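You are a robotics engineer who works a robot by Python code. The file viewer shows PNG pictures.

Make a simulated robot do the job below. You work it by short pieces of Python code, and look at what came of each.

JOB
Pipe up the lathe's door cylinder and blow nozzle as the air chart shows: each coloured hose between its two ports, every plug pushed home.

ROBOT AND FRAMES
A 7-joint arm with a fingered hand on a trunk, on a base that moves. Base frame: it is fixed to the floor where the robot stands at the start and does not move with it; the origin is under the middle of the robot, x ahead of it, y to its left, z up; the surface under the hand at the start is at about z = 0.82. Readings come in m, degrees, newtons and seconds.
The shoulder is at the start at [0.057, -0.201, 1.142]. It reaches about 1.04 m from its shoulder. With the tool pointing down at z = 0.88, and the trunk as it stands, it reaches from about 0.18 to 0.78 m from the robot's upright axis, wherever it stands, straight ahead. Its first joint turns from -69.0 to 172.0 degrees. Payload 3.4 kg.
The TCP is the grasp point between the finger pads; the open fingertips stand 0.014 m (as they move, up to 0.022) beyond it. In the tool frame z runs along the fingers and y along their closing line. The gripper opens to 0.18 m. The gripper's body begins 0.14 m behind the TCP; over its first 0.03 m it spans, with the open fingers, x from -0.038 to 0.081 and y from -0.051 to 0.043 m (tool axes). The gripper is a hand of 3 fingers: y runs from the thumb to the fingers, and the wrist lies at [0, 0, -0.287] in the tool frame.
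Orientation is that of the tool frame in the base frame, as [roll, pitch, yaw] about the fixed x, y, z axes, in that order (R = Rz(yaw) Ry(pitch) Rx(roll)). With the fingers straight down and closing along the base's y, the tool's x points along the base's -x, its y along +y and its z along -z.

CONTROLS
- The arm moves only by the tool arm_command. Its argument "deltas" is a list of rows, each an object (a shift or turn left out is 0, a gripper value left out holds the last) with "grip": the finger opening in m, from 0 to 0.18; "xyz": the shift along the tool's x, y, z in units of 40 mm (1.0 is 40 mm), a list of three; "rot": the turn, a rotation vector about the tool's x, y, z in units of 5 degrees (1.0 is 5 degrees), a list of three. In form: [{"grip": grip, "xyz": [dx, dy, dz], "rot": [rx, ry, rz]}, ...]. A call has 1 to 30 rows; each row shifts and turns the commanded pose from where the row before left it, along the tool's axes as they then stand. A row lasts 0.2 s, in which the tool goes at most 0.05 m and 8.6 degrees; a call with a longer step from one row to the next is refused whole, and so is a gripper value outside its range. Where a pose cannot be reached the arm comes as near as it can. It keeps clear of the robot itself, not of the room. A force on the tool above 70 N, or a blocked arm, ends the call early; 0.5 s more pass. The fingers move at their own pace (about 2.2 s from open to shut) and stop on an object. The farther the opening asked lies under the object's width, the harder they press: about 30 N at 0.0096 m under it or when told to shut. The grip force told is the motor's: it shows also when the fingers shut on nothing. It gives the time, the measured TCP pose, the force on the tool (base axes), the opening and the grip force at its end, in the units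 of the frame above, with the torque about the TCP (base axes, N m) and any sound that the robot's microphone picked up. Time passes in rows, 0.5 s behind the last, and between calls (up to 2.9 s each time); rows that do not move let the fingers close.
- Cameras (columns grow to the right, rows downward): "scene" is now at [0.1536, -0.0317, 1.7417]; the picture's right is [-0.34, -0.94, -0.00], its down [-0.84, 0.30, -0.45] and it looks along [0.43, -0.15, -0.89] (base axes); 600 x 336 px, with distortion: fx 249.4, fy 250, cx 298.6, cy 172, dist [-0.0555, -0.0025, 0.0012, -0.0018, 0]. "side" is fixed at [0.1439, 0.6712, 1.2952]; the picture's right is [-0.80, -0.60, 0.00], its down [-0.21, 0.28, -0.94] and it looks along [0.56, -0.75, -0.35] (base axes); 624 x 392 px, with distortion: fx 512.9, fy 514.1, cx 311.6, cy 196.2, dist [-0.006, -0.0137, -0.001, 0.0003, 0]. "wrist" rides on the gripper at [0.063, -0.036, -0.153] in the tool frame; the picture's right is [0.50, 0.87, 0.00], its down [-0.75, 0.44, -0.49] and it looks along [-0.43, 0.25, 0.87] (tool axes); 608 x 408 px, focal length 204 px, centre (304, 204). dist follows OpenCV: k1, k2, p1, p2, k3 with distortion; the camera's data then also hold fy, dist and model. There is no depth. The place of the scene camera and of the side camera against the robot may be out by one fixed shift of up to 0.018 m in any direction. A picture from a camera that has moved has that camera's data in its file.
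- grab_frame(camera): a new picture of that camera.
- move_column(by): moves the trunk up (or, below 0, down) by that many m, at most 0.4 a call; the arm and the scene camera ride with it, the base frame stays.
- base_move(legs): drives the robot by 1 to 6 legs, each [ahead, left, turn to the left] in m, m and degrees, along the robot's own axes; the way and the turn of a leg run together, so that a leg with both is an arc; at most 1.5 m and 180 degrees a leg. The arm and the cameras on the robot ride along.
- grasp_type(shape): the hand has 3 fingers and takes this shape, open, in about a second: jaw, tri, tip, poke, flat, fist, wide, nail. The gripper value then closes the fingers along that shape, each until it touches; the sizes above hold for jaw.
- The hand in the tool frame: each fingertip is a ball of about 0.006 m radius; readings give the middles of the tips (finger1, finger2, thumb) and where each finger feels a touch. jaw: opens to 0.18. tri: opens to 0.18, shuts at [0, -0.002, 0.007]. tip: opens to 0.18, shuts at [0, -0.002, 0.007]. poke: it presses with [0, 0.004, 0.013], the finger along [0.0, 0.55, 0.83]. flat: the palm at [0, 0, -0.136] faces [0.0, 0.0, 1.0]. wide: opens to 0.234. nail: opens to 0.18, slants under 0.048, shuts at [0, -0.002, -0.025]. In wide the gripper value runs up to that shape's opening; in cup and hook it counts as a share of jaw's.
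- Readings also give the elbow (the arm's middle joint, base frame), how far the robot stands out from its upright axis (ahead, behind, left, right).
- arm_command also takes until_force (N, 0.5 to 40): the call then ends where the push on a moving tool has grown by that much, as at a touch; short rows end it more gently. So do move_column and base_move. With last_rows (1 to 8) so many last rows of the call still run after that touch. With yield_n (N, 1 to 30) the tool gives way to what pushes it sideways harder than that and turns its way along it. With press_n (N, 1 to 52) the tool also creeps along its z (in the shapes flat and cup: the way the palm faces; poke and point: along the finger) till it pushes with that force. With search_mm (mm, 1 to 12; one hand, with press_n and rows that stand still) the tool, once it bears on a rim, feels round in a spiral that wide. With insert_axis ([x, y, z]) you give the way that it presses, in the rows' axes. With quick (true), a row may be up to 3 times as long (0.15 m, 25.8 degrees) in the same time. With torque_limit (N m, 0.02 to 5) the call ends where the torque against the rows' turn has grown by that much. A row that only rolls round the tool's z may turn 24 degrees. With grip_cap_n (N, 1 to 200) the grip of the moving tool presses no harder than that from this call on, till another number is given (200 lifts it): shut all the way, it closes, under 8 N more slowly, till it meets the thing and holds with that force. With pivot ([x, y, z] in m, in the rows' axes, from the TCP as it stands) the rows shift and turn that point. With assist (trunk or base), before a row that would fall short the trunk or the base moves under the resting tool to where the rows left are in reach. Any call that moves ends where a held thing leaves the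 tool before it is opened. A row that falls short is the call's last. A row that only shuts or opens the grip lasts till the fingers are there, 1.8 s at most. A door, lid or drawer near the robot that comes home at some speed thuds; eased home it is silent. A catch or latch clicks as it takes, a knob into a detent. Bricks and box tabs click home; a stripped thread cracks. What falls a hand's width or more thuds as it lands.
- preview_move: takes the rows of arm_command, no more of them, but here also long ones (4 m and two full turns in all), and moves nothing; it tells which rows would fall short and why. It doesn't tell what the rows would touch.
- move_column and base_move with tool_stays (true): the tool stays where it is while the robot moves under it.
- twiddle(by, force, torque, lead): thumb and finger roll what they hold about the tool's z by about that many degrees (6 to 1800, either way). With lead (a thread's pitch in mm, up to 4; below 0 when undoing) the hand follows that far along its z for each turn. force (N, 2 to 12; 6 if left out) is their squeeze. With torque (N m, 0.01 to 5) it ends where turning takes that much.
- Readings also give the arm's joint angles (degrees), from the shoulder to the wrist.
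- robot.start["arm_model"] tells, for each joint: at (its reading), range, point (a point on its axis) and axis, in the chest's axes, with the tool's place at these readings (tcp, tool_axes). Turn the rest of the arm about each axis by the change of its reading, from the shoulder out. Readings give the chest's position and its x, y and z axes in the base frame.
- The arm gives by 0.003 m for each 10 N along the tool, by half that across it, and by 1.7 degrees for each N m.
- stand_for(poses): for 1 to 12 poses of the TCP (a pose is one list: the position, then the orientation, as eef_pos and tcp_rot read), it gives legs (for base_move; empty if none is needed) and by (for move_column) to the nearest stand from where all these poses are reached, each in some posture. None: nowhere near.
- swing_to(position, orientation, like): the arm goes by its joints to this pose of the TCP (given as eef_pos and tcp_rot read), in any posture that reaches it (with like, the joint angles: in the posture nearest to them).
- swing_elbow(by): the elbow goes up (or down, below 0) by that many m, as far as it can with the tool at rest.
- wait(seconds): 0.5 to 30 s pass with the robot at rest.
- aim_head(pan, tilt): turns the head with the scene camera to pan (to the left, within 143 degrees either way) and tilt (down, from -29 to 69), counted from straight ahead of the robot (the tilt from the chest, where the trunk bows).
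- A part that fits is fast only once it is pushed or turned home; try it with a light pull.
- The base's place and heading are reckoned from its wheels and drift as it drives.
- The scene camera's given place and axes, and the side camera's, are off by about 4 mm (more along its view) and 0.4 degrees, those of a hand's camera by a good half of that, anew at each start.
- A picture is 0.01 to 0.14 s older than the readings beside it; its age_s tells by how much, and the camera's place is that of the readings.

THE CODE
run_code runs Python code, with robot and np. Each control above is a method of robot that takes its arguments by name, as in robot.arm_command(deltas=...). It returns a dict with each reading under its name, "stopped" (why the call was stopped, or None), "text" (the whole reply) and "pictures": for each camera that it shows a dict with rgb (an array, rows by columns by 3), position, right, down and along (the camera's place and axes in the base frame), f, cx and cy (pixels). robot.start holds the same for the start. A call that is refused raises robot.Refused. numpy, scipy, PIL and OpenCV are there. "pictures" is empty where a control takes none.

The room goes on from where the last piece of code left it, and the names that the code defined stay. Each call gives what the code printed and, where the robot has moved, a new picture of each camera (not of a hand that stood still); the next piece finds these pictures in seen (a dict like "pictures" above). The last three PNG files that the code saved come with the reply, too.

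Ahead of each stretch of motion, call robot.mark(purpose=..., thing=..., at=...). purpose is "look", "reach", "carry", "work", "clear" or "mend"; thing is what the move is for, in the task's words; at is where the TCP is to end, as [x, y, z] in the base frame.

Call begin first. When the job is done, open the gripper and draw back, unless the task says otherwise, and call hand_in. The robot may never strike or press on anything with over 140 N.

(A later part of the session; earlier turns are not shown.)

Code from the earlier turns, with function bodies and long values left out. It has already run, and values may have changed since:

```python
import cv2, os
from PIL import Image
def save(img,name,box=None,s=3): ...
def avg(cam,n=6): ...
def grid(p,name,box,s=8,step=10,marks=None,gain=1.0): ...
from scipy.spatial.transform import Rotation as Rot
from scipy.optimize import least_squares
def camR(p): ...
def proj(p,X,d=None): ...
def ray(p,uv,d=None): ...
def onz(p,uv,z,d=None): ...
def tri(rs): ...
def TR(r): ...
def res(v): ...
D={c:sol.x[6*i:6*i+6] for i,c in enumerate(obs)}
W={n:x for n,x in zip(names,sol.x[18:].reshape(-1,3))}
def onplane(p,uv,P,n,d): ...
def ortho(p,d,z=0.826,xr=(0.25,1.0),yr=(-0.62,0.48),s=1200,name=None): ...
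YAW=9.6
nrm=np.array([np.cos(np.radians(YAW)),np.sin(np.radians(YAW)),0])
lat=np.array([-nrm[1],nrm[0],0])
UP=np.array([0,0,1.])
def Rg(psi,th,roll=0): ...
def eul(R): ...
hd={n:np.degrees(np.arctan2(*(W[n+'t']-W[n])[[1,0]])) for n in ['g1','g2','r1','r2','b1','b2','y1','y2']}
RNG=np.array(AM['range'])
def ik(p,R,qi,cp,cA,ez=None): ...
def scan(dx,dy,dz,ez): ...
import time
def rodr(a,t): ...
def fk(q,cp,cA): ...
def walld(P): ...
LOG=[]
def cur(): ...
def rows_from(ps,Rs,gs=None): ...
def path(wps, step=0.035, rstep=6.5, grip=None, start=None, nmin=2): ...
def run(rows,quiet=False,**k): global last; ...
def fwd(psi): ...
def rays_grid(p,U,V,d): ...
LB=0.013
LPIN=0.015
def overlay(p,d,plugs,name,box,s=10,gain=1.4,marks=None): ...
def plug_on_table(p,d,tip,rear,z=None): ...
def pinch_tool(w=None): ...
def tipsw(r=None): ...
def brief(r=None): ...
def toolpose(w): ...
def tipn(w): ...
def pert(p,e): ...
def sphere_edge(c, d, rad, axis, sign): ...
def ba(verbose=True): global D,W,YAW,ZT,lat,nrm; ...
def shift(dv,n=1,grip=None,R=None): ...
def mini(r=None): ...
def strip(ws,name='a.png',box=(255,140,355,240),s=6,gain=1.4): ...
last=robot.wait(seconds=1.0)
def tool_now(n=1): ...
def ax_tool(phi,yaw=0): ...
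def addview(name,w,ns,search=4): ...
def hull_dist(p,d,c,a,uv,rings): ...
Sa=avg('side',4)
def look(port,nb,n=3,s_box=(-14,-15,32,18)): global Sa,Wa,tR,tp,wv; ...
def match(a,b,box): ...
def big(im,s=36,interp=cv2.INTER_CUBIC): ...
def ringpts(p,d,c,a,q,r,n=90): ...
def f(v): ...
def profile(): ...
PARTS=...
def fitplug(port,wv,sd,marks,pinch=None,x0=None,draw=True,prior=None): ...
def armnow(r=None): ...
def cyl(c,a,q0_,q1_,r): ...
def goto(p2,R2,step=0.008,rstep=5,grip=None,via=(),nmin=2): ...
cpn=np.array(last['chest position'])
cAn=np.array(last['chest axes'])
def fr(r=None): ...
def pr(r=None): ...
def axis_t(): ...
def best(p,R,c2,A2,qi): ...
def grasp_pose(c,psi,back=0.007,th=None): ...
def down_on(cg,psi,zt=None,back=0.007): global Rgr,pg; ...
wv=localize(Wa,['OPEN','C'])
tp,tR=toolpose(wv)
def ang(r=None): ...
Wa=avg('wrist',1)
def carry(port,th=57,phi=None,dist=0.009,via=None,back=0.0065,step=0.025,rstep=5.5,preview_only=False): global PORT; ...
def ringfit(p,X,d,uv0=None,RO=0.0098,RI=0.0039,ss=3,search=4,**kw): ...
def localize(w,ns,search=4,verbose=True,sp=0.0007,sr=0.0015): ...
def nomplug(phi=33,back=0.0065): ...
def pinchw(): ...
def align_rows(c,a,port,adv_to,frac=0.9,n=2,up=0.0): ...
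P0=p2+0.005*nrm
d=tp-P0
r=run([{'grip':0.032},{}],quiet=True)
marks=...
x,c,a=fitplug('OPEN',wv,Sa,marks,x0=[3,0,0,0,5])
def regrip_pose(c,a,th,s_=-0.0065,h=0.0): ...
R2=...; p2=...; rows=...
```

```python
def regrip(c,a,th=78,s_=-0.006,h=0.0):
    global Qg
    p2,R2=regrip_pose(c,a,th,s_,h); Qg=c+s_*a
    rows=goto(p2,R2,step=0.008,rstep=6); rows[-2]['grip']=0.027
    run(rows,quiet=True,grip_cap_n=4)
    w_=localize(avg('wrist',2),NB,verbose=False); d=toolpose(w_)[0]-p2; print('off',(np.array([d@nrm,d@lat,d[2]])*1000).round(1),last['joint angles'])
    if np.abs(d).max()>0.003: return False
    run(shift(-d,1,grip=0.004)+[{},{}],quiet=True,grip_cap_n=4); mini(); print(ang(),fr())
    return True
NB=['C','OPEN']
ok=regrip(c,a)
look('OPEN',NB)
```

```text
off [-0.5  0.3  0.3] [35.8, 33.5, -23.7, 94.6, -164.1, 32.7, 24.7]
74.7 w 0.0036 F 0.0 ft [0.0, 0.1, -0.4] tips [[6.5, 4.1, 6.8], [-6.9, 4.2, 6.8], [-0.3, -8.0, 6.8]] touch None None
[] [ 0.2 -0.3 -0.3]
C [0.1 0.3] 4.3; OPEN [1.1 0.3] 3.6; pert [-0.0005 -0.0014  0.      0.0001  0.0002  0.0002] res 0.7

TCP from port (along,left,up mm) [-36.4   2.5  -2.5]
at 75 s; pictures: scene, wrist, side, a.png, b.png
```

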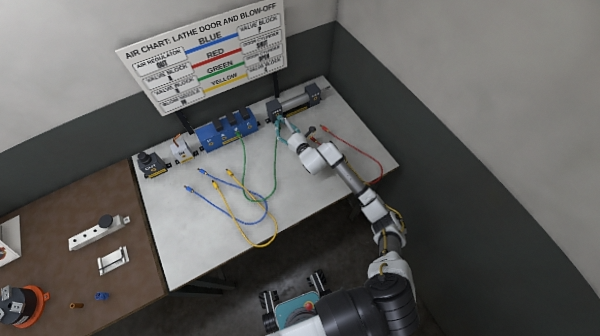

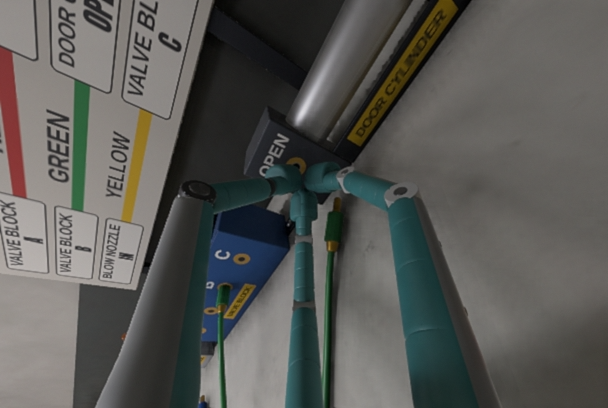

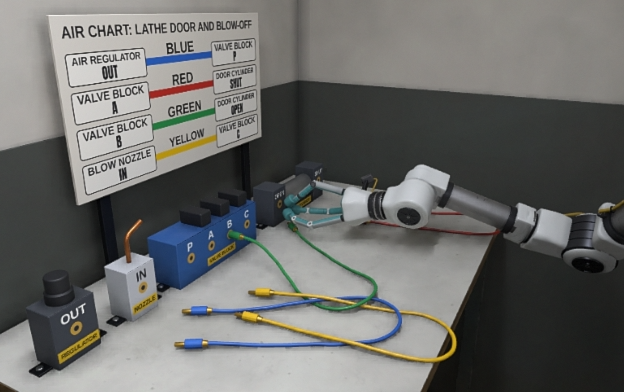

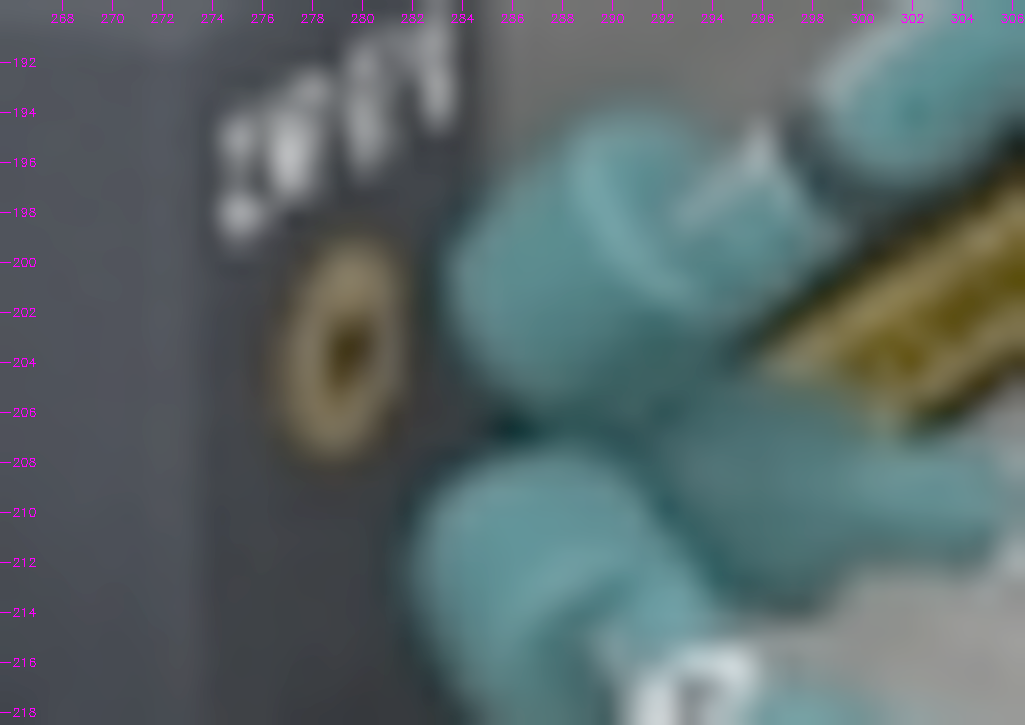

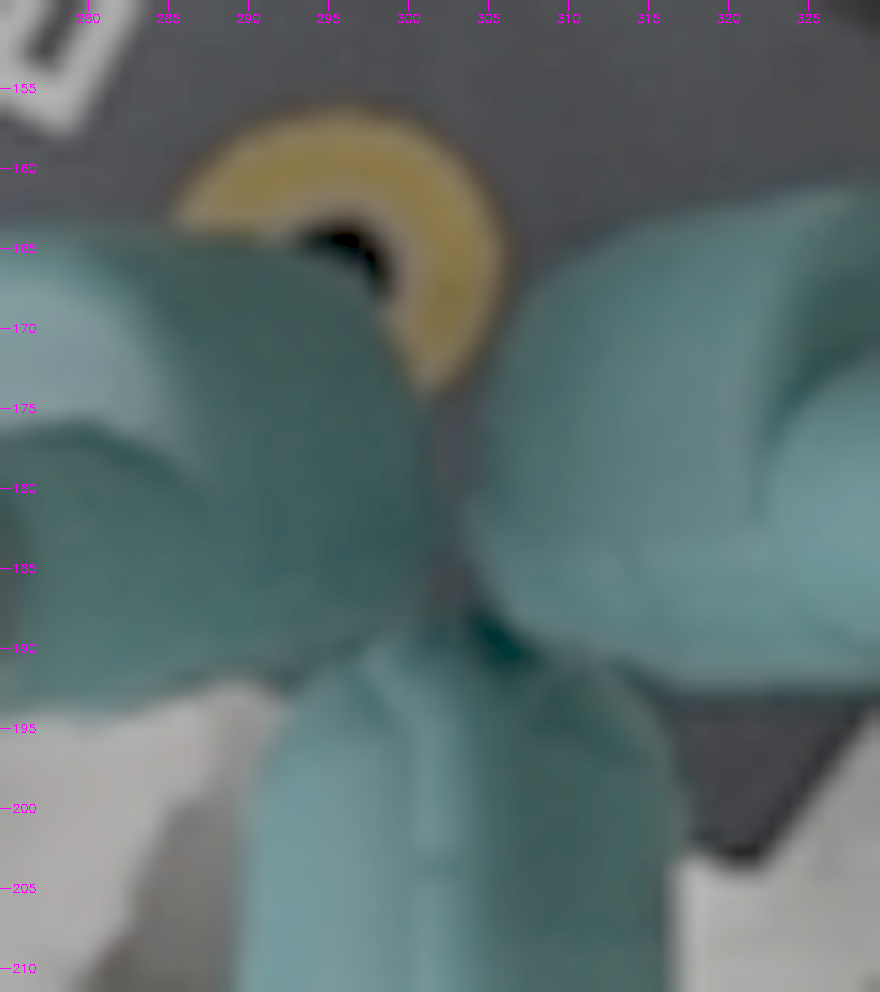

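```python
print(last['joint angles'],last['elbow'],[l['stopped'] for l in LOG[-3:]],[l.get('heard') for l in LOG[-3:]])
def plug_by_outline(p,d,marks,x0,z=None,pitch=0):
    z=ZT+0.007 if z is None else z
    def f(x):
        c=np.array([x[0]/1000,x[1]/1000,z]); a=fwd(x[2])
        return np.array([hull_dist(p,d,c,a,uv,PARTS[k]) for k,uv in marks])
    s=least_squares(f,x0,loss='soft_l1',f_scale=0.7); print(s.x.round(1),s.fun.round(1))
    return np.array([s.x[0]/1000,s.x[1]/1000,z]),s.x[2]
grid(Wa,'a.png',(305,185,365,265),s=12,step=5,gain=1.6)
print(onz(wv,(334,228),ZT+0.007,D['wrist']),onz(wv,(337,198),ZT+0.007,D['wrist']))
def best(p,R,c2,A2,qi):
    def f(q):
        a,B,pts,_=fk(q,c2,A2)
        m=np.minimum(q-RNG[:,0],RNG[:,1]-q)
        return np.r_[(a-p)*2000,Rot.from_matrix(B@R.T).as_rotvec()*600,np.maximum(22-m,0)*.1,max(28+q[5],0)*.1,max(1.0-pts[3,2],0)*30,max(0.14-walld(pts[3]),0)*40,(q-qi)*0.002]
    qi=np.array(qi,float)
    s=least_squares(f,qi,max_nfev=300,method='lm')
    return s.x,np.sum(s.fun[:-7]**2)
TP={'g2':(np.array([0.82,-0.19,0.835]),Rg(-10,48)),'OPEN50':(W['OPEN']-nrm*0.03,Rg(YAW,52)),'OPEN':(W['OPEN']-nrm*0.03,Rg(YAW,74)),'r2':(W['r2'],Rg(hd['r2'],48)),'SHUT50':(W['SHUT']-nrm*0.03,Rg(YAW,52)),'SHUT':(W['SHUT']-nrm*0.03,Rg(YAW,74)),'r1':(W['r1'],Rg(hd['r1'],48)),
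 'A':(W['A']-nrm*0.03,Rg(YAW,74)),'OUT':(W['OUT']-nrm*0.03,Rg(YAW,74)),'y1':(W['y1'],Rg(9,48))}
t0=time.time()
for dx,dy,h,dz in [(0,0,0,0),(0.05,0,0,0.15),(0.08,0,0,0.25),(0.08,0.08,0,0.15),(0.08,0.08,0,0.25),(0.03,0.06,15,0.2)]:
    Z=rodr(UP,np.radians(h)); c2=Z@cpn+[dx,dy,dz]; A2=cAn@Z.T; out=[]
    for n,(p_,R_) in TP.items():
        rs=[best(p_,R_,c2,A2,qi) for qi in ([78,30,-95,90,0,-50,-80],[100,35,-125,70,-60,-35,-20])]
        q,cst=min(rs,key=lambda t:t[1]); out.append('%s %.1f(%d,%d,z%.2f)'%(n,cst,q[4],q[5],fk(q,c2,A2)[2][3,2]))
    print(dx,dy,h,dz,' '.join(out),round(time.time()-t0))
```

```text
[35.3, 32.7, -22.5, 94.5, -163.4, 32.8, 22.9] [0.2396, -0.3958, 0.8669] [None, None, None] [None, None, None]
[ 0.8149 -0.1711  0.8293] [ 0.8407 -0.1841  0.8293]
0 0 0 0 g2 0.0(27,-65,z1.07) OPEN50 0.0(30,-42,z1.11) OPEN 0.0(-20,-35,z1.03) r2 7.7(81,-16,z1.17) SHUT50 0.1(55,-35,z1.06) SHUT 1.6(-83,-16,z1.14) r1 3.1(56,-43,z1.02) A 0.0(-13,-62,z1.00) OUT 5.0(-4,-66,z1.00) y1 0.0(21,-77,z1.04) 4
0.05 0 0 0.15 g2 0.0(10,-59,z1.15) OPEN50 0.0(5,-36,z1.18) OPEN 0.0(-47,-37,z1.12) r2 7.1(54,-11,z1.20) SHUT50 0.0(38,-27,z1.11) SHUT 0.0(-82,-30,z1.21) r1 1.2(38,-27,z1.12) A 0.0(-29,-61,z1.08) OUT 7.8(-19,-58,z1.08) y1 0.0(3,-72,z1.10) 6
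0.08 0 0 0.25 g2 0.0(0,-53,z1.20) OPEN50 0.0(-10,-32,z1.22) OPEN 0.0(-56,-44,z1.20) r2 2.8(-133,-15,z1.33) SHUT50 0.6(32,-20,z1.16) SHUT 0.0(-84,-38,z1.24) r1 1.3(27,-17,z1.17) A 0.0(-37,-59,z1.14) OUT 548.8(78,-45,z1.17) y1 0.0(-7,-66,z1.15) 8
0.08 0.08 0 0.15 g2 0.0(7,-53,z1.17) OPEN50 0.0(1,-30,z1.20) OPEN 0.0(-58,-34,z1.16) r2 13.4(41,8,z1.25) SHUT50 1.0(51,-19,z1.16) SHUT 0.0(-98,-32,z1.21) r1 2.6(44,-12,z1.19) A 0.0(-34,-60,z1.09) OUT 0.9(-30,-69,z1.03) y1 0.0(-2,-71,z1.11) 11
0.08 0.08 0 0.25 g2 0.0(-1,-46,z1.21) OPEN50 0.0(3,-27,z1.15) OPEN 0.0(-64,-42,z1.23) r2 1.2(-147,-24,z1.32) SHUT50 2.5(-140,-13,z1.32) SHUT 0.0(-99,-40,z1.23) r1 2.3(-130,-14,z1.33) A 0.0(-42,-57,z1.15) OUT 2.9(-38,-58,z1.11) y1 0.0(-10,-62,z1.16) 16
0.03 0.06 15 0.2 g2 0.0(3,-48,z1.22) OPEN50 0.0(-2,-27,z1.19) OPEN 0.0(-59,-42,z1.22) r2 3.1(-151,-20,z1.32) SHUT50 2.3(51,-14,z1.18) SHUT 0.0(-90,-40,z1.23) r1 4.1(-141,-8,z1.32) A 0.0(-35,-61,z1.14) OUT 0.0(-24,-67,z1.09) y1 0.0(-5,-66,z1.16) 20
at 75 s; pictures: a.png
```

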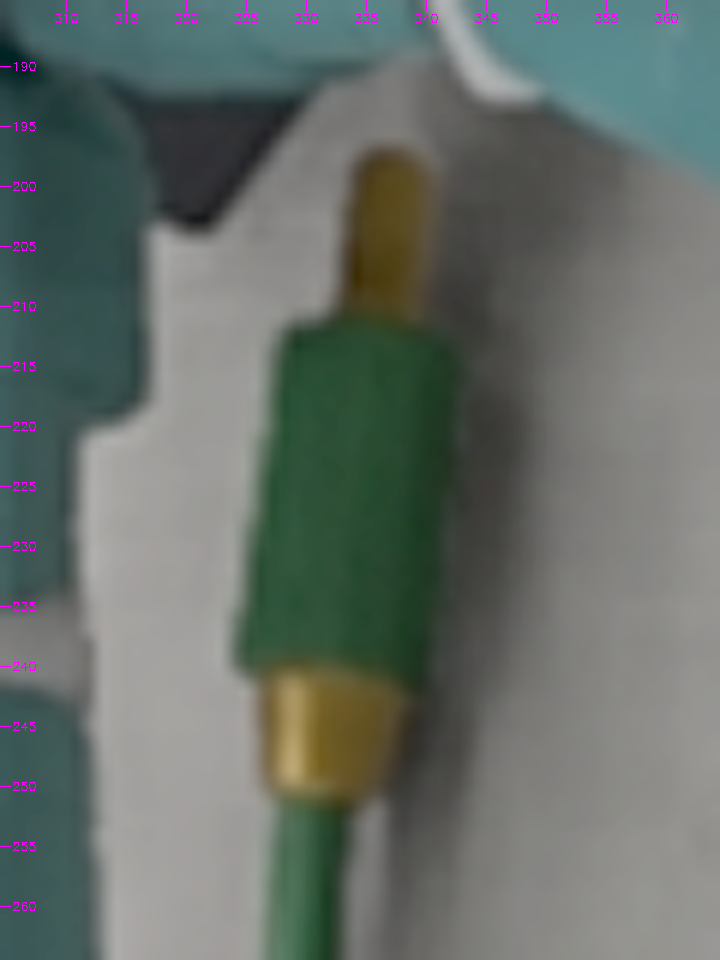

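```python
import inspect
Sc=avg('scene',6); Sa=avg('side',6); Wa=avg('wrist',6)
Image.fromarray(cv2.resize(Sc['rgb'],None,fx=2,fy=2,interpolation=cv2.INTER_CUBIC)).save('a.png')
Image.fromarray(cv2.resize(Sa['rgb'],None,fx=2,fy=2,interpolation=cv2.INTER_CUBIC)).save('b.png')
Image.fromarray(cv2.resize(Wa['rgb'],None,fx=2,fy=2,interpolation=cv2.INTER_CUBIC)).save('c.png')
```

```text
at 75 s; pictures: a.png, b.png, c.png
```

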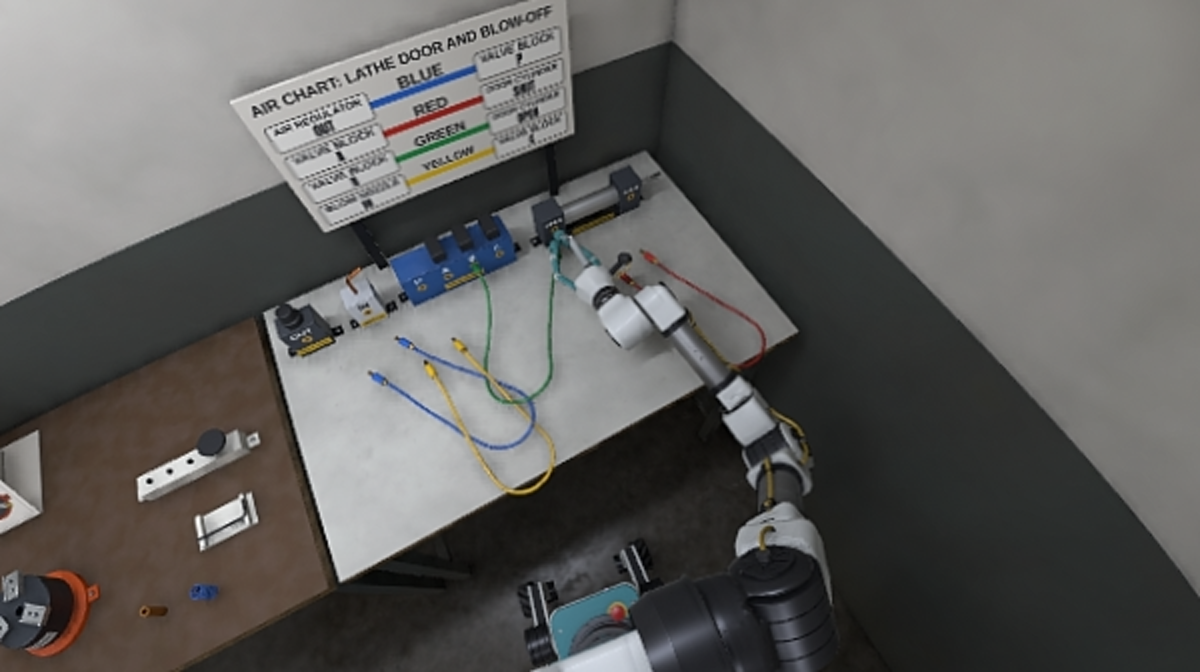

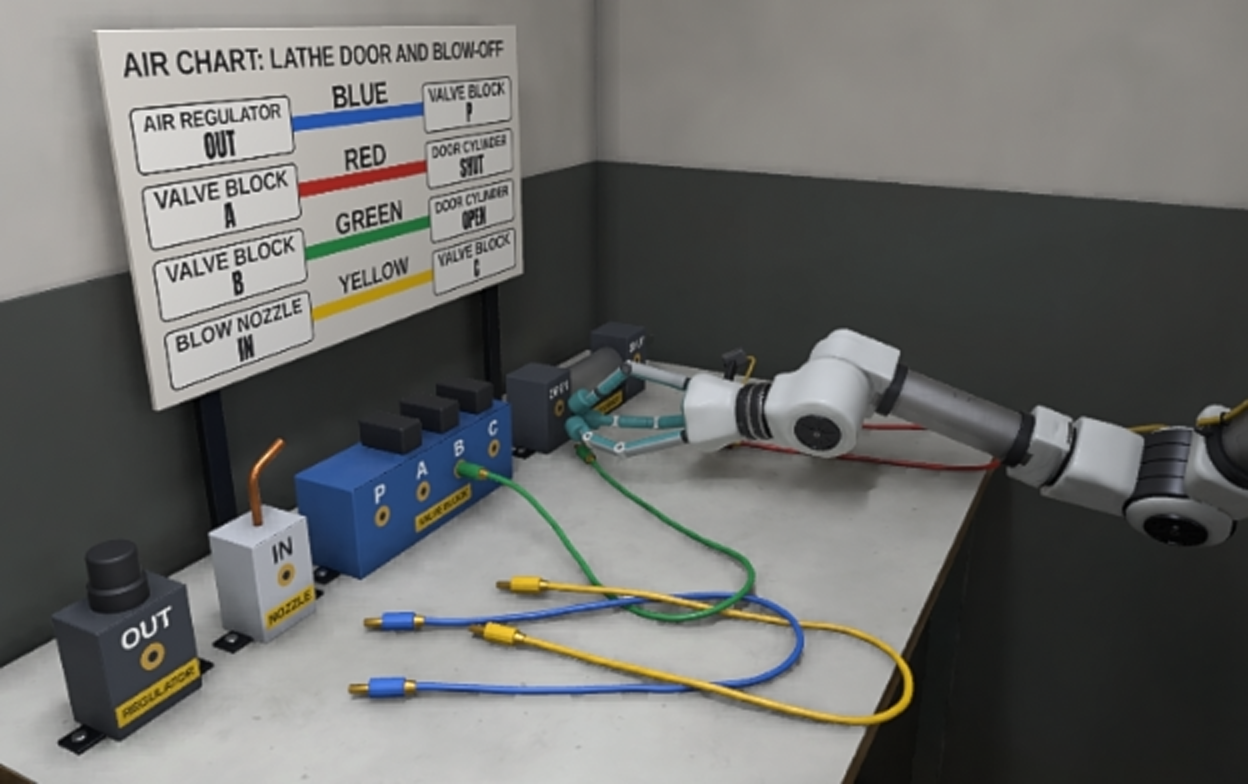

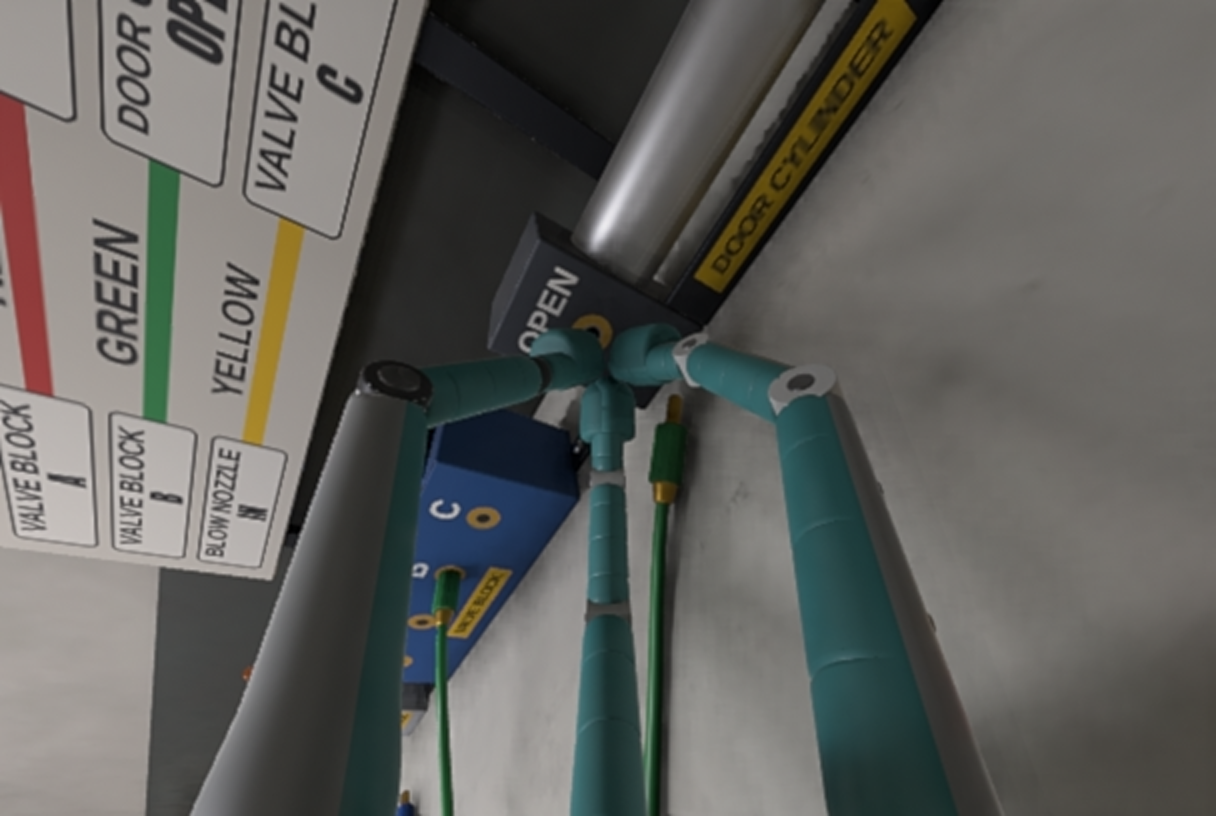

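```python
for r in LOG:
    p,R=TR(r); th=np.degrees(np.arccos(-R[2,2]))
    print(r['clock'],np.round(p,4),'th %.0f'%th,'w',r['width'],'F',r['finger_force'],np.round(r['joint angles']).astype(int),'elb',np.round(r['elbow'],2),'ft',r['ft_force'])
wv=localize(Wa,['C','A'])
marks=[('pin',(337.5,196.7)),('pin',(333.7,200)),('pin',(340.7,200)),('pin',(332.5,210)),('body',(327.8,212)),('body',(343.2,213.5)),('body',(323.7,239)),('body',(340.3,241)),('body',(325.7,226)),('body',(341.8,227)),('fer',(326.7,250)),('fer',(336,250.5))]
cg,psi=plug_by_outline(wv,D['wrist'],marks,[816,-172,-27])
overlay(wv,D['wrist'],[(cg,fwd(psi))],'a.png',(305,185,365,270),s=10)
grid(Wa,'b.png',(305,185,365,270),s=10,step=5,gain=1.5)
print(profile())
```

```text
4.3 [ 0.752  -0.0554  0.8783] th 62 w 0.0391 F 0.0 [ 113    2 -125   82 -128   84  121] elb [ 0.43 -0.19  1.23] ft [0.1, 0.5, 0.2]
6.5 [ 0.7937 -0.0777  0.857 ] th 62 w 0.0286 F 0.0 [ 110    4 -127   76 -131   78  118] elb [ 0.44 -0.2   1.22] ft [0.6, -0.3, 0.6]
9.0 [ 0.7951 -0.0811  0.8366] th 62 w 0.0243 F 0.1 [ 108    3 -127   75 -132   77  119] elb [ 0.44 -0.2   1.2 ] ft [0.7, 0.2, 3.2]
11.2 [ 0.7948 -0.0805  0.8425] th 62 w 0.006 F 0.1 [ 108    3 -127   75 -132   78  118] elb [ 0.44 -0.2   1.2 ] ft [-0.6, -0.4, 4.1]
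13.0 [ 0.7904 -0.0798  0.8399] th 62 w 0.0227 F 0.0 [ 108    3 -127   76 -132   78  119] elb [ 0.44 -0.2   1.2 ] ft [0.7, 0.9, 3.0]
14.9 [ 0.7898 -0.0801  0.8391] th 62 w 0.0078 F 1.1 [ 107    3 -127   76 -132   78  119] elb [ 0.44 -0.2   1.2 ] ft [0.6, 0.7, 4.3]
16.5 [ 0.7902 -0.0795  0.8377] th 62 w 0.0236 F 0.0 [ 108    3 -127   76 -132   78  119] elb [ 0.44 -0.2   1.2 ] ft [0.4, 0.1, 1.9]
17.9 [ 0.7914 -0.0793  0.8366] th 62 w 0.0182 F 0.0 [ 107    3 -127   76 -132   78  119] elb [ 0.44 -0.19  1.2 ] ft [-0.6, 1.0, 3.9]
18.8 [ 0.7914 -0.0796  0.8361] th 62 w 0.0163 F 0.1 [ 107    3 -127   76 -132   78  119] elb [ 0.44 -0.19  1.2 ] ft [-0.2, 0.3, 4.1]
20.7 [ 0.7908 -0.0792  0.8351] th 62 w 0.0138 F 0.0 [ 107    3 -127   76 -132   78  119] elb [ 0.44 -0.19  1.2 ] ft [0.3, 0.6, 2.3]
23.1 [ 0.7902 -0.0799  0.8343] th 62 w 0.0115 F 2.7 [ 107    3 -127   76 -132   78  119] elb [ 0.44 -0.2   1.2 ] ft [-0.5, 1.1, 0.2]
25.6 [ 0.7827 -0.067   0.8746] th 62 w 0.0114 F 3.4 [ 113    7 -126   86 -134   75  118] elb [ 0.43 -0.23  1.24] ft [0.2, -0.1, -1.1]
27.8 [0.7872 0.0023 0.8777] th 62 w 0.0114 F 2.8 [ 116   16 -128   96 -151   51  111] elb [ 0.42 -0.28  1.26] ft [0.4, 0.5, 1.1]
30.4 [0.8005 0.0054 0.8768] th 58 w 0.0115 F 2.6 [ 115   16 -126   91 -143   46  102] elb [ 0.42 -0.28  1.25] ft [0.6, 0.4, 0.3]
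32.0 [0.8036 0.0063 0.8784] th 58 w 0.0116 F 3.1 [ 115   16 -126   90 -143   46  101] elb [ 0.42 -0.28  1.25] ft [-0.1, 0.0, -0.5]
33.8 [0.8024 0.0056 0.8792] th 58 w 0.009 F 0.1 [ 115   16 -126   90 -142   46  101] elb [ 0.42 -0.28  1.25] ft [-0.7, -0.5, 1.4]
34.7 [0.8028 0.0058 0.8787] th 58 w 0.0231 F 0.2 [ 115   16 -126   90 -142   46  101] elb [ 0.42 -0.28  1.25] ft [1.3, -1.3, -0.2]
36.3 [0.7964 0.0072 0.8626] th 74 w 0.0272 F 0.0 [ 118   -2 -146   95 -164   62  144] elb [ 0.42 -0.17  1.26] ft [0.6, -0.5, 0.2]
37.4 [0.7955 0.0065 0.86  ] th 73 w 0.0219 F 4.3 [ 118   -1 -145   95 -164   60  142] elb [ 0.42 -0.18  1.26] ft [0.2, -0.5, 0.7]
38.4 [0.7956 0.0069 0.8595] th 73 w 0.0217 F 3.1 [ 117   -1 -145   95 -164   60  142] elb [ 0.42 -0.18  1.26] ft [0.0, -0.1, 0.5]
40.1 [0.7951 0.0063 0.8716] th 73 w 0.0187 F 4.4 [ 121   -1 -147   97 -164   59  144] elb [ 0.42 -0.18  1.28] ft [-0.8, 0.2, -0.9]
41.1 [0.7953 0.0062 0.8716] th 73 w 0.0186 F 11.3 [ 121   -1 -147   97 -164   59  144] elb [ 0.42 -0.18  1.28] ft [0.4, 0.2, -0.8]
43.8 [0.8039 0.0074 0.8738] th 73 w 0.0184 F 12.5 [ 120   -1 -146   96 -163   57  143] elb [ 0.42 -0.18  1.27] ft [-4.0, -0.9, 2.1]
44.5 [0.8043 0.0074 0.874 ] th 73 w 0.0187 F 20.1 [ 120   -1 -146   96 -164   57  143] elb [ 0.42 -0.18  1.27] ft [-4.3, -1.1, 1.9]
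46.9 [0.8042 0.0069 0.8722] th 72 w 0.0215 F 20.4 [ 120    0 -146   95 -163   56  142] elb [ 0.42 -0.18  1.27] ft [-6.2, -1.3, 1.9]
47.8 [0.805  0.007  0.8737] th 72 w 0.0214 F 20.0 [ 121    0 -146   96 -163   57  142] elb [ 0.42 -0.18  1.27] ft [-4.4, 0.0, -1.2]
49.8 [0.8113 0.0083 0.8744] th 72 w 0.0215 F 20.1 [ 120    0 -146   94 -163   55  142] elb [ 0.42 -0.18  1.27] ft [-11.9, -2.1, -0.7]
51.1 [0.8098 0.0085 0.8746] th 72 w 0.0213 F 20.3 [ 120    0 -146   94 -163   56  142] elb [ 0.42 -0.18  1.27] ft [-1.1, 1.7, -2.9]
52.2 [0.8117 0.0075 0.8739] th 73 w 0.0204 F 19.7 [ 120   -1 -146   95 -164   57  143] elb [ 0.42 -0.18  1.27] ft [6.1, 3.2, -1.2]
56.6 [ 0.7181 -0.1219  0.8733] th 57 w 0.0354 F 0.0 [ 117   12 -126   94 -126   83  123] elb [ 0.42 -0.26  1.25] ft [-0.5, -0.8, -0.6]
58.9 [ 0.7532 -0.1427  0.8367] th 57 w 0.0227 F 0.0 [ 112   13 -127   87 -130   78  121] elb [ 0.43 -0.26  1.22] ft [-1.8, -0.3, 6.1]
60.0 [ 0.7538 -0.1413  0.8342] th 57 w 0.0171 F 2.5 [ 111   13 -127   87 -130   78  121] elb [ 0.43 -0.26  1.22] ft [-1.1, 0.2, 2.9]
60.7 [ 0.7539 -0.1416  0.8339] th 57 w 0.0163 F 6.2 [ 111   13 -127   87 -130   78  121] elb [ 0.43 -0.26  1.22] ft [0.4, 0.4, 2.7]
61.2 [ 0.754  -0.1417  0.8339] th 57 w 0.0162 F 10.0 [ 111   13 -127   87 -130   78  121] elb [ 0.43 -0.26  1.22] ft [1.3, 0.3, 2.3]
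62.6 [ 0.7522 -0.1427  0.8461] th 57 w 0.0155 F 10.2 [ 113   13 -127   88 -129   79  120] elb [ 0.43 -0.27  1.23] ft [-0.2, 0.4, -0.1]
65.0 [ 0.8221 -0.1858  0.8776] th 57 w 0.0154 F 9.9 [ 114   42 -124   91 -139   32   78] elb [ 0.36 -0.44  1.22] ft [-0.6, 0.1, -0.2]
68.3 [ 0.8349 -0.185   0.8785] th 56 w 0.0146 F 9.8 [ 113   42 -123   86 -131   25   67] elb [ 0.35 -0.44  1.21] ft [-0.7, -0.4, 0.1]
69.8 [ 0.8349 -0.1874  0.8781] th 56 w 0.033 F 0.0 [ 113   42 -123   86 -131   26   67] elb [ 0.35 -0.44  1.21] ft [0.0, 0.5, 0.4]
72.8 [ 0.8316 -0.1842  0.8666] th 78 w 0.0257 F 0.1 [  36   34  -24   95 -164   33   25] elb [ 0.24 -0.4   0.87] ft [-0.7, -0.5, -0.6]
74.7 [ 0.8317 -0.1841  0.8666] th 78 w 0.0036 F 0.0 [  35   33  -22   94 -163   33   23] elb [ 0.24 -0.4   0.87] ft [0.0, 0.1, -0.4]
C [0.1 0.3] 4.5; A unusable 15.390784916984996; pert [-0.     -0.0001 -0.0002 -0.0002  0.0001 -0.    ] res 0.1
[ 816.4 -170.   -29.4] [-0.1 -0.1 -0.1 -0.2 -0.2 -0.  -0.1 -0.4 -0.4 -0.5 -0.3  0.1]
[(0.027999999999999997, 0.0022), (0.026799999999999997, 0.0032), (0.013, 0.0032), (0.013, 0.00715), (-0.013, 0.00715), (-0.013, 0.00535), (-0.0204, 0.0041)]
at 75 s; pictures: a.png, b.png
```

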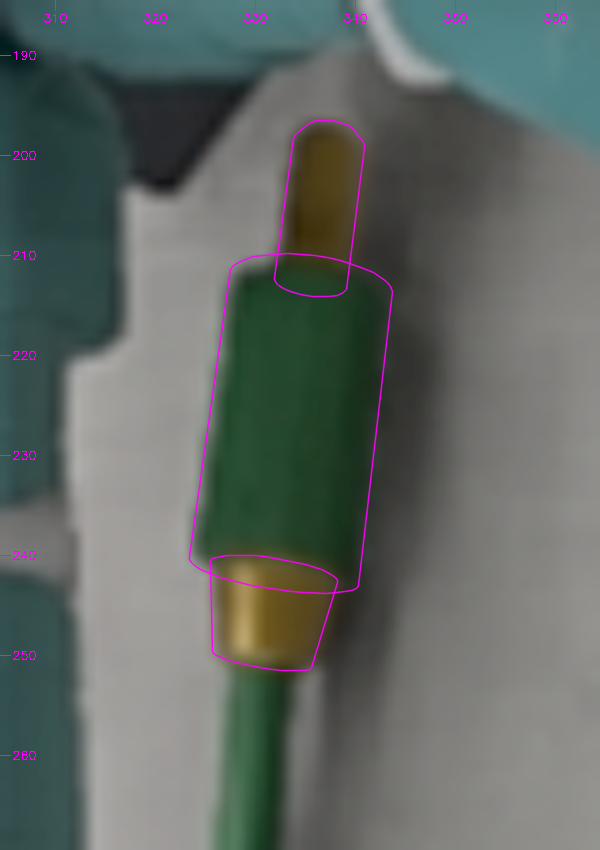

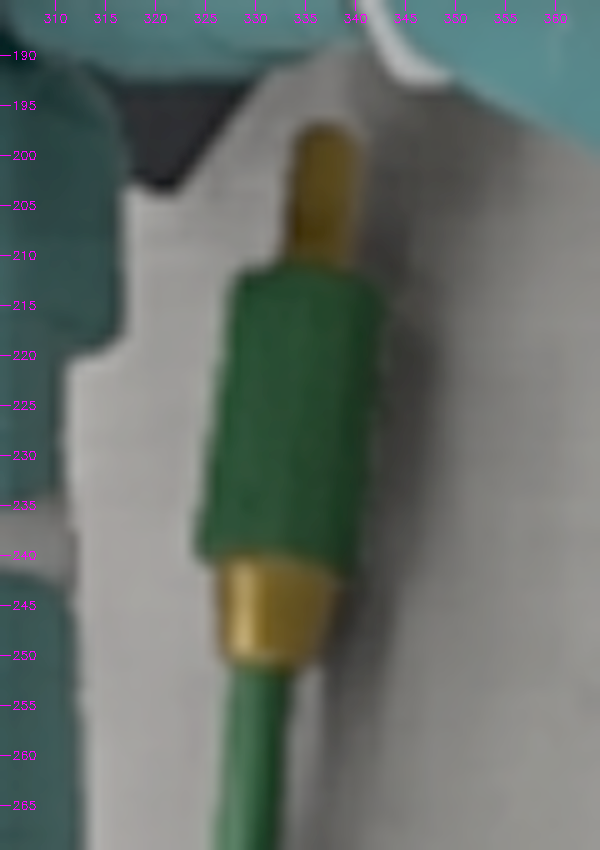

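```python
cpn=np.array(last['chest position']); cAn=np.array(last['chest axes'])
qn=np.array(last['joint angles'])
p0,R0=cur()
pg,Rgr=grasp_pose(cg,psi,back=0.016)
def sim(qa,qb,n=11):
    for t in np.linspace(0,1,n):
        q=qa+(qb-qa)*t; p,R,pts,_=fk(q,cpn,cAn)
        body=p-R[:,2]*0.17
        print('%.1f'%t,p.round(3),'z',R[:,2].round(2),'elb',pts[3].round(2),'wr',pts[5].round(2),'walld %.2f'%walld(pts[3]))
for back,up,th in [(0.06,0.07,72)]:
    pS=p0-back*nrm+up*UP; RS=Rg(YAW,th)
    qS,e=ik(pS,RS,qn,cpn,cAn); print('S',qS.round(),e)
    pE=pg-0.05*fwd(psi)+0.075*UP; RE=Rgr
    for ez in [0.95,1.05,1.15,1.22]:
        qE,e=ik(pE,RE,np.array([78,30,-95,90,20,-60,-90.]),cpn,cAn,ez=ez); print('E',ez,qE.round(),round(e,2))
        qE2,e=ik(pE,RE,np.array([78,30,-95,90,-150,60,90.]),cpn,cAn,ez=ez); print('   same branch',ez,qE2.round(),round(e,2))
    qE,e=ik(pE,RE,np.array([78,30,-95,90,20,-60,-90.]),cpn,cAn,ez=1.12)
    sim(qS,qE)
```

```text
S [  37.   40.  -20.  109. -154.   51.   24.] 0.00012867371300069572
E 0.95 [  64.   21.  -68.  100.    2. -104.  -96.] 0.0
   same branch 0.95 [  78.   27.  -68.   97. -164.  102.   80.] 0.04
E 1.05 [  82.   28.  -91.  104.   20. -101.  -77.] 0.0
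   same branch 1.05 [  80.   27.  -70.   97. -162.  101.   81.] 0.0
E 1.15 [ 100.   27. -112.  106.   34.  -93.  -62.] 0.0
   same branch 1.15 [  98.   26.  -95.   94. -146.   93.   97.] 0.0
E 1.22 [ 112.   23. -127.  108.   42.  -85.  -53.] 0.0
   same branch 1.22 [ 111.   22. -112.   92. -134.   85.  107.] 0.0
0.0 [ 0.773 -0.194  0.937] z [ 0.94  0.16 -0.31] elb [ 0.23 -0.44  0.9 ] wr [ 0.5  -0.24  1.03] walld 0.20
0.1 [ 0.736 -0.046  1.002] z [ 0.84  0.52 -0.15] elb [ 0.26 -0.43  0.91] wr [ 0.5  -0.2   1.05] walld 0.20
0.2 [0.682 0.048 1.084] z [0.68 0.73 0.07] elb [ 0.29 -0.42  0.92] wr [ 0.49 -0.16  1.07] walld 0.21
0.3 [0.642 0.092 1.163] z [0.56 0.78 0.28] elb [ 0.31 -0.41  0.94] wr [ 0.48 -0.13  1.08] walld 0.21
0.4 [0.635 0.1   1.222] z [0.54 0.73 0.43] elb [ 0.33 -0.4   0.96] wr [ 0.48 -0.11  1.1 ] walld 0.22
0.5 [0.664 0.092 1.246] z [0.63 0.62 0.47] elb [ 0.35 -0.39  0.98] wr [ 0.48 -0.09  1.11] walld 0.22
0.6 [0.716 0.077 1.225] z [0.78 0.5  0.38] elb [ 0.37 -0.38  1.01] wr [ 0.49 -0.07  1.12] walld 0.23
0.7 [0.768 0.056 1.162] z [0.92 0.35 0.17] elb [ 0.38 -0.38  1.03] wr [ 0.5  -0.05  1.11] walld 0.24
0.8 [0.798 0.017 1.072] z [ 0.98  0.16 -0.12] elb [ 0.39 -0.37  1.06] wr [ 0.52 -0.03  1.11] walld 0.24
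0.9 [ 0.795 -0.048  0.98 ] z [ 0.92 -0.1  -0.38] elb [ 0.4  -0.36  1.09] wr [ 0.53 -0.02  1.09] walld 0.25
1.0 [ 0.757 -0.136  0.913] z [ 0.73 -0.41 -0.54] elb [ 0.41 -0.35  1.12] wr [ 0.55 -0.02  1.07] walld 0.25
at 75 s; pictures: none, as the robot has not moved
```

```python
for back,up,th in [(0.03,0.035,72),(0.0,0.0,78)]:
    pS=p0-back*nrm+up*UP; RS=Rg(YAW,th)
    qS,e=ik(pS,RS,qn,cpn,cAn); print('S',qS.round(),e)
    pE=pg-0.04*fwd(psi)+0.045*UP; RE=Rgr
    qE,e=ik(pE,RE,np.array([111,22,-112,92,-134,85,107.]),cpn,cAn,ez=1.22); print(qE.round(),pE)
    sim(qS,qE)
# rows only
rows=path([(p0-0.04*nrm+0.025*UP,Rg(YAW-8,70)),(pE,RE)],step=0.025,rstep=6)
print(len(rows)); print(robot.preview_move(deltas=rows)['text'])
```

```text
S [  38.   37.  -22.  101. -156.   45.   22.] 8.736227284315442e-05
[ 111.   19. -118.   89. -133.   80.  111.] [ 0.7654 -0.1413  0.8832]
0.0 [ 0.802 -0.189  0.902] z [ 0.94  0.16 -0.31] elb [ 0.24 -0.42  0.89] wr [ 0.53 -0.23  0.99] walld 0.21
0.1 [ 0.799 -0.114  0.896] z [ 0.9   0.24 -0.37] elb [ 0.28 -0.41  0.91] wr [ 0.54 -0.18  1.  ] walld 0.22
0.2 [ 0.788 -0.049  0.889] z [ 0.85  0.3  -0.44] elb [ 0.31 -0.4   0.93] wr [ 0.54 -0.14  1.01] walld 0.23
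0.3 [0.773 0.    0.878] z [ 0.8   0.33 -0.5 ] elb [ 0.34 -0.38  0.95] wr [ 0.54 -0.09  1.02] walld 0.24
0.4 [0.757 0.033 0.865] z [ 0.76  0.31 -0.57] elb [ 0.37 -0.37  0.98] wr [ 0.54 -0.06  1.03] walld 0.25
0.5 [0.744 0.047 0.85 ] z [ 0.73  0.26 -0.63] elb [ 0.39 -0.36  1.02] wr [ 0.53 -0.03  1.03] walld 0.25
0.6 [0.736 0.042 0.838] z [ 0.71  0.18 -0.68] elb [ 0.4  -0.34  1.06] wr [ 0.53 -0.01  1.03] walld 0.26
0.7 [0.735 0.018 0.83 ] z [ 0.71  0.06 -0.7 ] elb [ 0.42 -0.33  1.09] wr [0.53 0.   1.03] walld 0.27
0.8 [ 0.742 -0.022  0.833] z [ 0.72 -0.09 -0.69] elb [ 0.42 -0.32  1.14] wr [0.53 0.   1.03] walld 0.28
0.9 [ 0.753 -0.076  0.85 ] z [ 0.73 -0.25 -0.64] elb [ 0.42 -0.31  1.18] wr [ 0.54 -0.01  1.03] walld 0.29
1.0 [ 0.765 -0.141  0.883] z [ 0.73 -0.41 -0.54] elb [ 0.42 -0.3   1.22] wr [ 0.56 -0.02  1.04] walld 0.30
S [  36.   33.  -23.   93. -163.   32.   23.] 1.7234346525471466e-05
[ 111.   19. -118.   89. -133.   80.  111.] [ 0.7654 -0.1413  0.8832]
0.0 [ 0.832 -0.184  0.867] z [ 0.96  0.16 -0.21] elb [ 0.24 -0.4   0.87] wr [ 0.55 -0.23  0.93] walld 0.24
0.1 [ 0.83  -0.103  0.871] z [ 0.93  0.26 -0.27] elb [ 0.28 -0.39  0.89] wr [ 0.56 -0.18  0.95] walld 0.24
0.2 [ 0.819 -0.034  0.872] z [ 0.88  0.33 -0.34] elb [ 0.31 -0.38  0.91] wr [ 0.57 -0.13  0.97] walld 0.25
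0.3 [0.802 0.019 0.868] z [ 0.83  0.36 -0.42] elb [ 0.34 -0.36  0.94] wr [ 0.56 -0.08  0.99] walld 0.25
0.4 [0.784 0.054 0.859] z [ 0.79  0.36 -0.5 ] elb [ 0.37 -0.35  0.97] wr [ 0.56 -0.05  1.  ] walld 0.26
0.5 [0.767 0.068 0.847] z [ 0.76  0.31 -0.57] elb [ 0.39 -0.34  1.01] wr [ 0.55 -0.02  1.01] walld 0.27
0.6 [0.756 0.061 0.835] z [ 0.74  0.22 -0.64] elb [ 0.41 -0.33  1.05] wr [ 0.54 -0.    1.02] walld 0.27
0.7 [0.751 0.035 0.829] z [ 0.73  0.1  -0.67] elb [ 0.42 -0.32  1.09] wr [0.54 0.01 1.02] walld 0.28
0.8 [ 0.753 -0.01   0.832] z [ 0.74 -0.05 -0.67] elb [ 0.42 -0.32  1.13] wr [0.54 0.01 1.03] walld 0.29
0.9 [ 0.759 -0.07   0.849] z [ 0.74 -0.23 -0.63] elb [ 0.43 -0.31  1.18] wr [ 0.55 -0.    1.03] walld 0.29
1.0 [ 0.765 -0.141  0.883] z [ 0.73 -0.41 -0.54] elb [ 0.42 -0.3   1.22] wr [ 0.56 -0.02  1.04] walld 0.30
9
would fall short: row 2, 3, 4, 5, 6, 7, 8, 9 (row 2: joint 5 at its end (1 is at the shoulder); short by 0.008 m and 2.0 degrees; another posture of the arm reaches the last pose; with assist the robot looks for a place from which the rows are in reach)
fingertips at the last pose, as now bent (base frame): [[0.765, -0.15, 0.877], [0.772, -0.138, 0.877], [0.774, -0.147, 0.887]]
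at 75 s; pictures: scene, wrist, side
```

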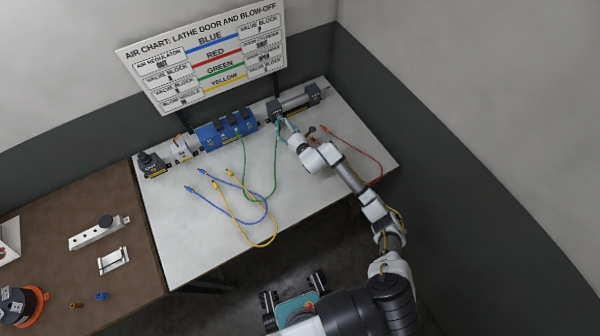

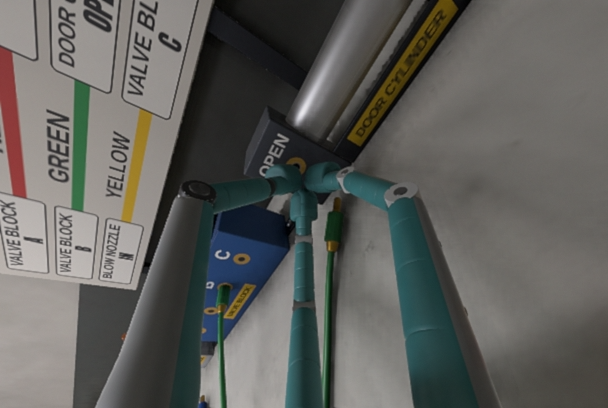

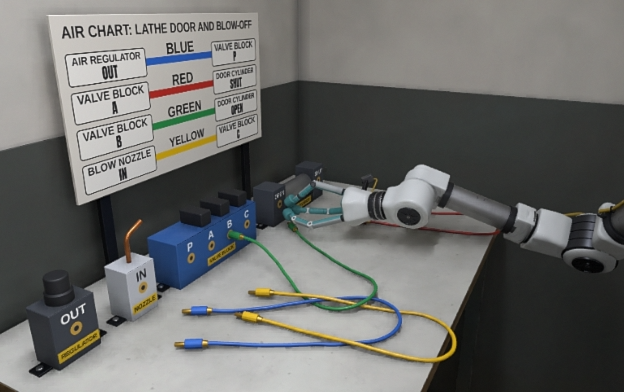

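```python
def nullpath(p,R,q,ezs):
    for ez in ezs:
        q,e=ik(p,R,q,cpn,cAn,ez=ez); pts=fk(q,cpn,cAn)[2]
        print('  ez',ez,q.round(),round(e,2),'elb',pts[3].round(2),'walld %.3f'%walld(pts[3]))
for hdg,th in [(YAW,72),(0,72),(-10,72),(-20,70)]:
    pS=p0-0.04*nrm+0.03*UP+0.01*lat; RS=Rg(hdg,th)
    rows=path([(pS,RS)],step=0.025,rstep=6); print(hdg,th,len(rows),robot.preview_move(deltas=rows)['text'].split('\n')[0][:150])
    nullpath(pS,RS,qn,[0.9,0.95,1.0,1.05,1.1,1.15,1.2,1.24])
```

```text
9.50839875435935 72 4 every row is in reach
  ez 0.9 [  39.   40.  -26.  104. -159.   46.   29.] 0.0 elb [ 0.24 -0.44  0.9 ] walld 0.199
  ez 0.95 [  48.   47.  -40.  104. -161.   44.   43.] 0.0 elb [ 0.26 -0.47  0.95] walld 0.165
  ez 1.0 [  59.   52.  -56.  105. -164.   43.   56.] 0.0 elb [ 0.27 -0.49  1.  ] walld 0.144
  ez 1.05 [  60.   52.  -57.  105. -164.   43.   57.] 0.16 elb [ 0.27 -0.49  1.  ] walld 0.143
  ez 1.1 [  60.   52.  -57.  105. -164.   43.   57.] 0.33 elb [ 0.27 -0.49  1.  ] walld 0.143
  ez 1.15 [  61.   52.  -58.  105. -164.   43.   57.] 0.5 elb [ 0.27 -0.49  1.01] walld 0.142
  ez 1.2 [  61.   52.  -58.  105. -164.   43.   58.] 0.66 elb [ 0.27 -0.49  1.01] walld 0.142
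  ez 1.24 [  61.   52.  -59.  105. -164.   43.   58.] 0.8 elb [ 0.27 -0.49  1.01] walld 0.142
0 72 4 would fall short: row 3 (row 3: joint 5 at its end (1 is at the shoulder); short by 0.014 m and 3.0 degrees; another posture of the arm reaches the la
  ez 0.9 [  28.  -23.   29.  105. -164.   52.  -45.] 20.17 elb [ 0.21 -0.07  0.82] walld 0.570
  ez 0.95 [  28.  -23.   29.  105. -164.   52.  -45.] 20.17 elb [ 0.21 -0.07  0.82] walld 0.570
  ez 1.0 [  28.  -23.   29.  105. -164.   52.  -45.] 20.17 elb [ 0.21 -0.07  0.82] walld 0.570
  ez 1.05 [  28.  -23.   29.  105. -164.   52.  -45.] 20.17 elb [ 0.21 -0.07  0.82] walld 0.570
  ez 1.1 [  28.  -23.   29.  105. -164.   52.  -45.] 20.17 elb [ 0.21 -0.07  0.82] walld 0.570
  ez 1.15 [  28.  -23.   29.  105. -164.   52.  -45.] 20.17 elb [ 0.21 -0.07  0.82] walld 0.570
  ez 1.2 [  28.  -23.   29.  105. -164.   52.  -45.] 20.17 elb [ 0.21 -0.07  0.82] walld 0.570
  ez 1.24 [  28.  -23.   29.  105. -164.   52.  -45.] 20.17 elb [ 0.21 -0.07  0.82] walld 0.570
-10 72 5 would fall short: row 3, 4, 5 (row 3: joint 2, 5 at its end (1 is at the shoulder); short by 0.01 m and 4.0 degrees; another posture of the arm reache
  ez 0.9 [ 110.   33. -123.  104. -164.   70.  113.] 0.46 elb [ 0.39 -0.39  1.2 ] walld 0.222
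  ez 0.95 [ 110.   33. -123.  104. -164.   70.  113.] 0.38 elb [ 0.39 -0.39  1.2 ] walld 0.222
  ez 1.0 [ 110.   33. -123.  104. -164.   70.  113.] 0.3 elb [ 0.39 -0.39  1.2 ] walld 0.222
  ez 1.05 [ 110.   33. -123.  104. -164.   70.  113.] 0.23 elb [ 0.39 -0.39  1.2 ] walld 0.222
  ez 1.1 [ 110.   33. -123.  104. -164.   70.  113.] 0.16 elb [ 0.39 -0.39  1.2 ] walld 0.223
  ez 1.15 [ 110.   33. -123.  104. -164.   70.  114.] 0.08 elb [ 0.39 -0.39  1.2 ] walld 0.223
  ez 1.2 [ 110.   33. -123.  104. -164.   70.  114.] 0.01 elb [ 0.39 -0.39  1.21] walld 0.223
  ez 1.24 [ 116.   27. -133.  103. -161.   68.  122.] 0.0 elb [ 0.4  -0.36  1.24] walld 0.252
-20 70 7 would fall short: row 3, 4, 5, 6 (row 3: joint 2, 5 at its end (1 is at the shoulder); short by 0.005 m and 4.0 degrees; another posture of the arm re
  ez 0.9 [  96.   34. -102.  100. -164.   82.  100.] 0.18 elb [ 0.39 -0.39  1.13] walld 0.220
  ez 0.95 [  96.   34. -102.  100. -164.   82.  100.] 0.14 elb [ 0.39 -0.39  1.13] walld 0.220
  ez 1.0 [  96.   34. -102.  100. -164.   82.  100.] 0.1 elb [ 0.39 -0.39  1.13] walld 0.220
  ez 1.05 [  96.   34. -102.  100. -164.   82.  100.] 0.06 elb [ 0.39 -0.39  1.13] walld 0.220
  ez 1.1 [  96.   34. -102.  100. -164.   82.  100.] 0.02 elb [ 0.39 -0.39  1.13] walld 0.220
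  ez 1.15 [  99.   33. -107.   99. -162.   82.  103.] 0.0 elb [ 0.4  -0.38  1.15] walld 0.226
  ez 1.2 [ 109.   28. -120.   98. -156.   78.  113.] 0.0 elb [ 0.41 -0.35  1.2 ] walld 0.253
  ez 1.24 [ 115.   22. -130.   97. -150.   75.  121.] 0.0 elb [ 0.41 -0.32  1.24] walld 0.286
at 75 s; pictures: scene, wrist, side
```

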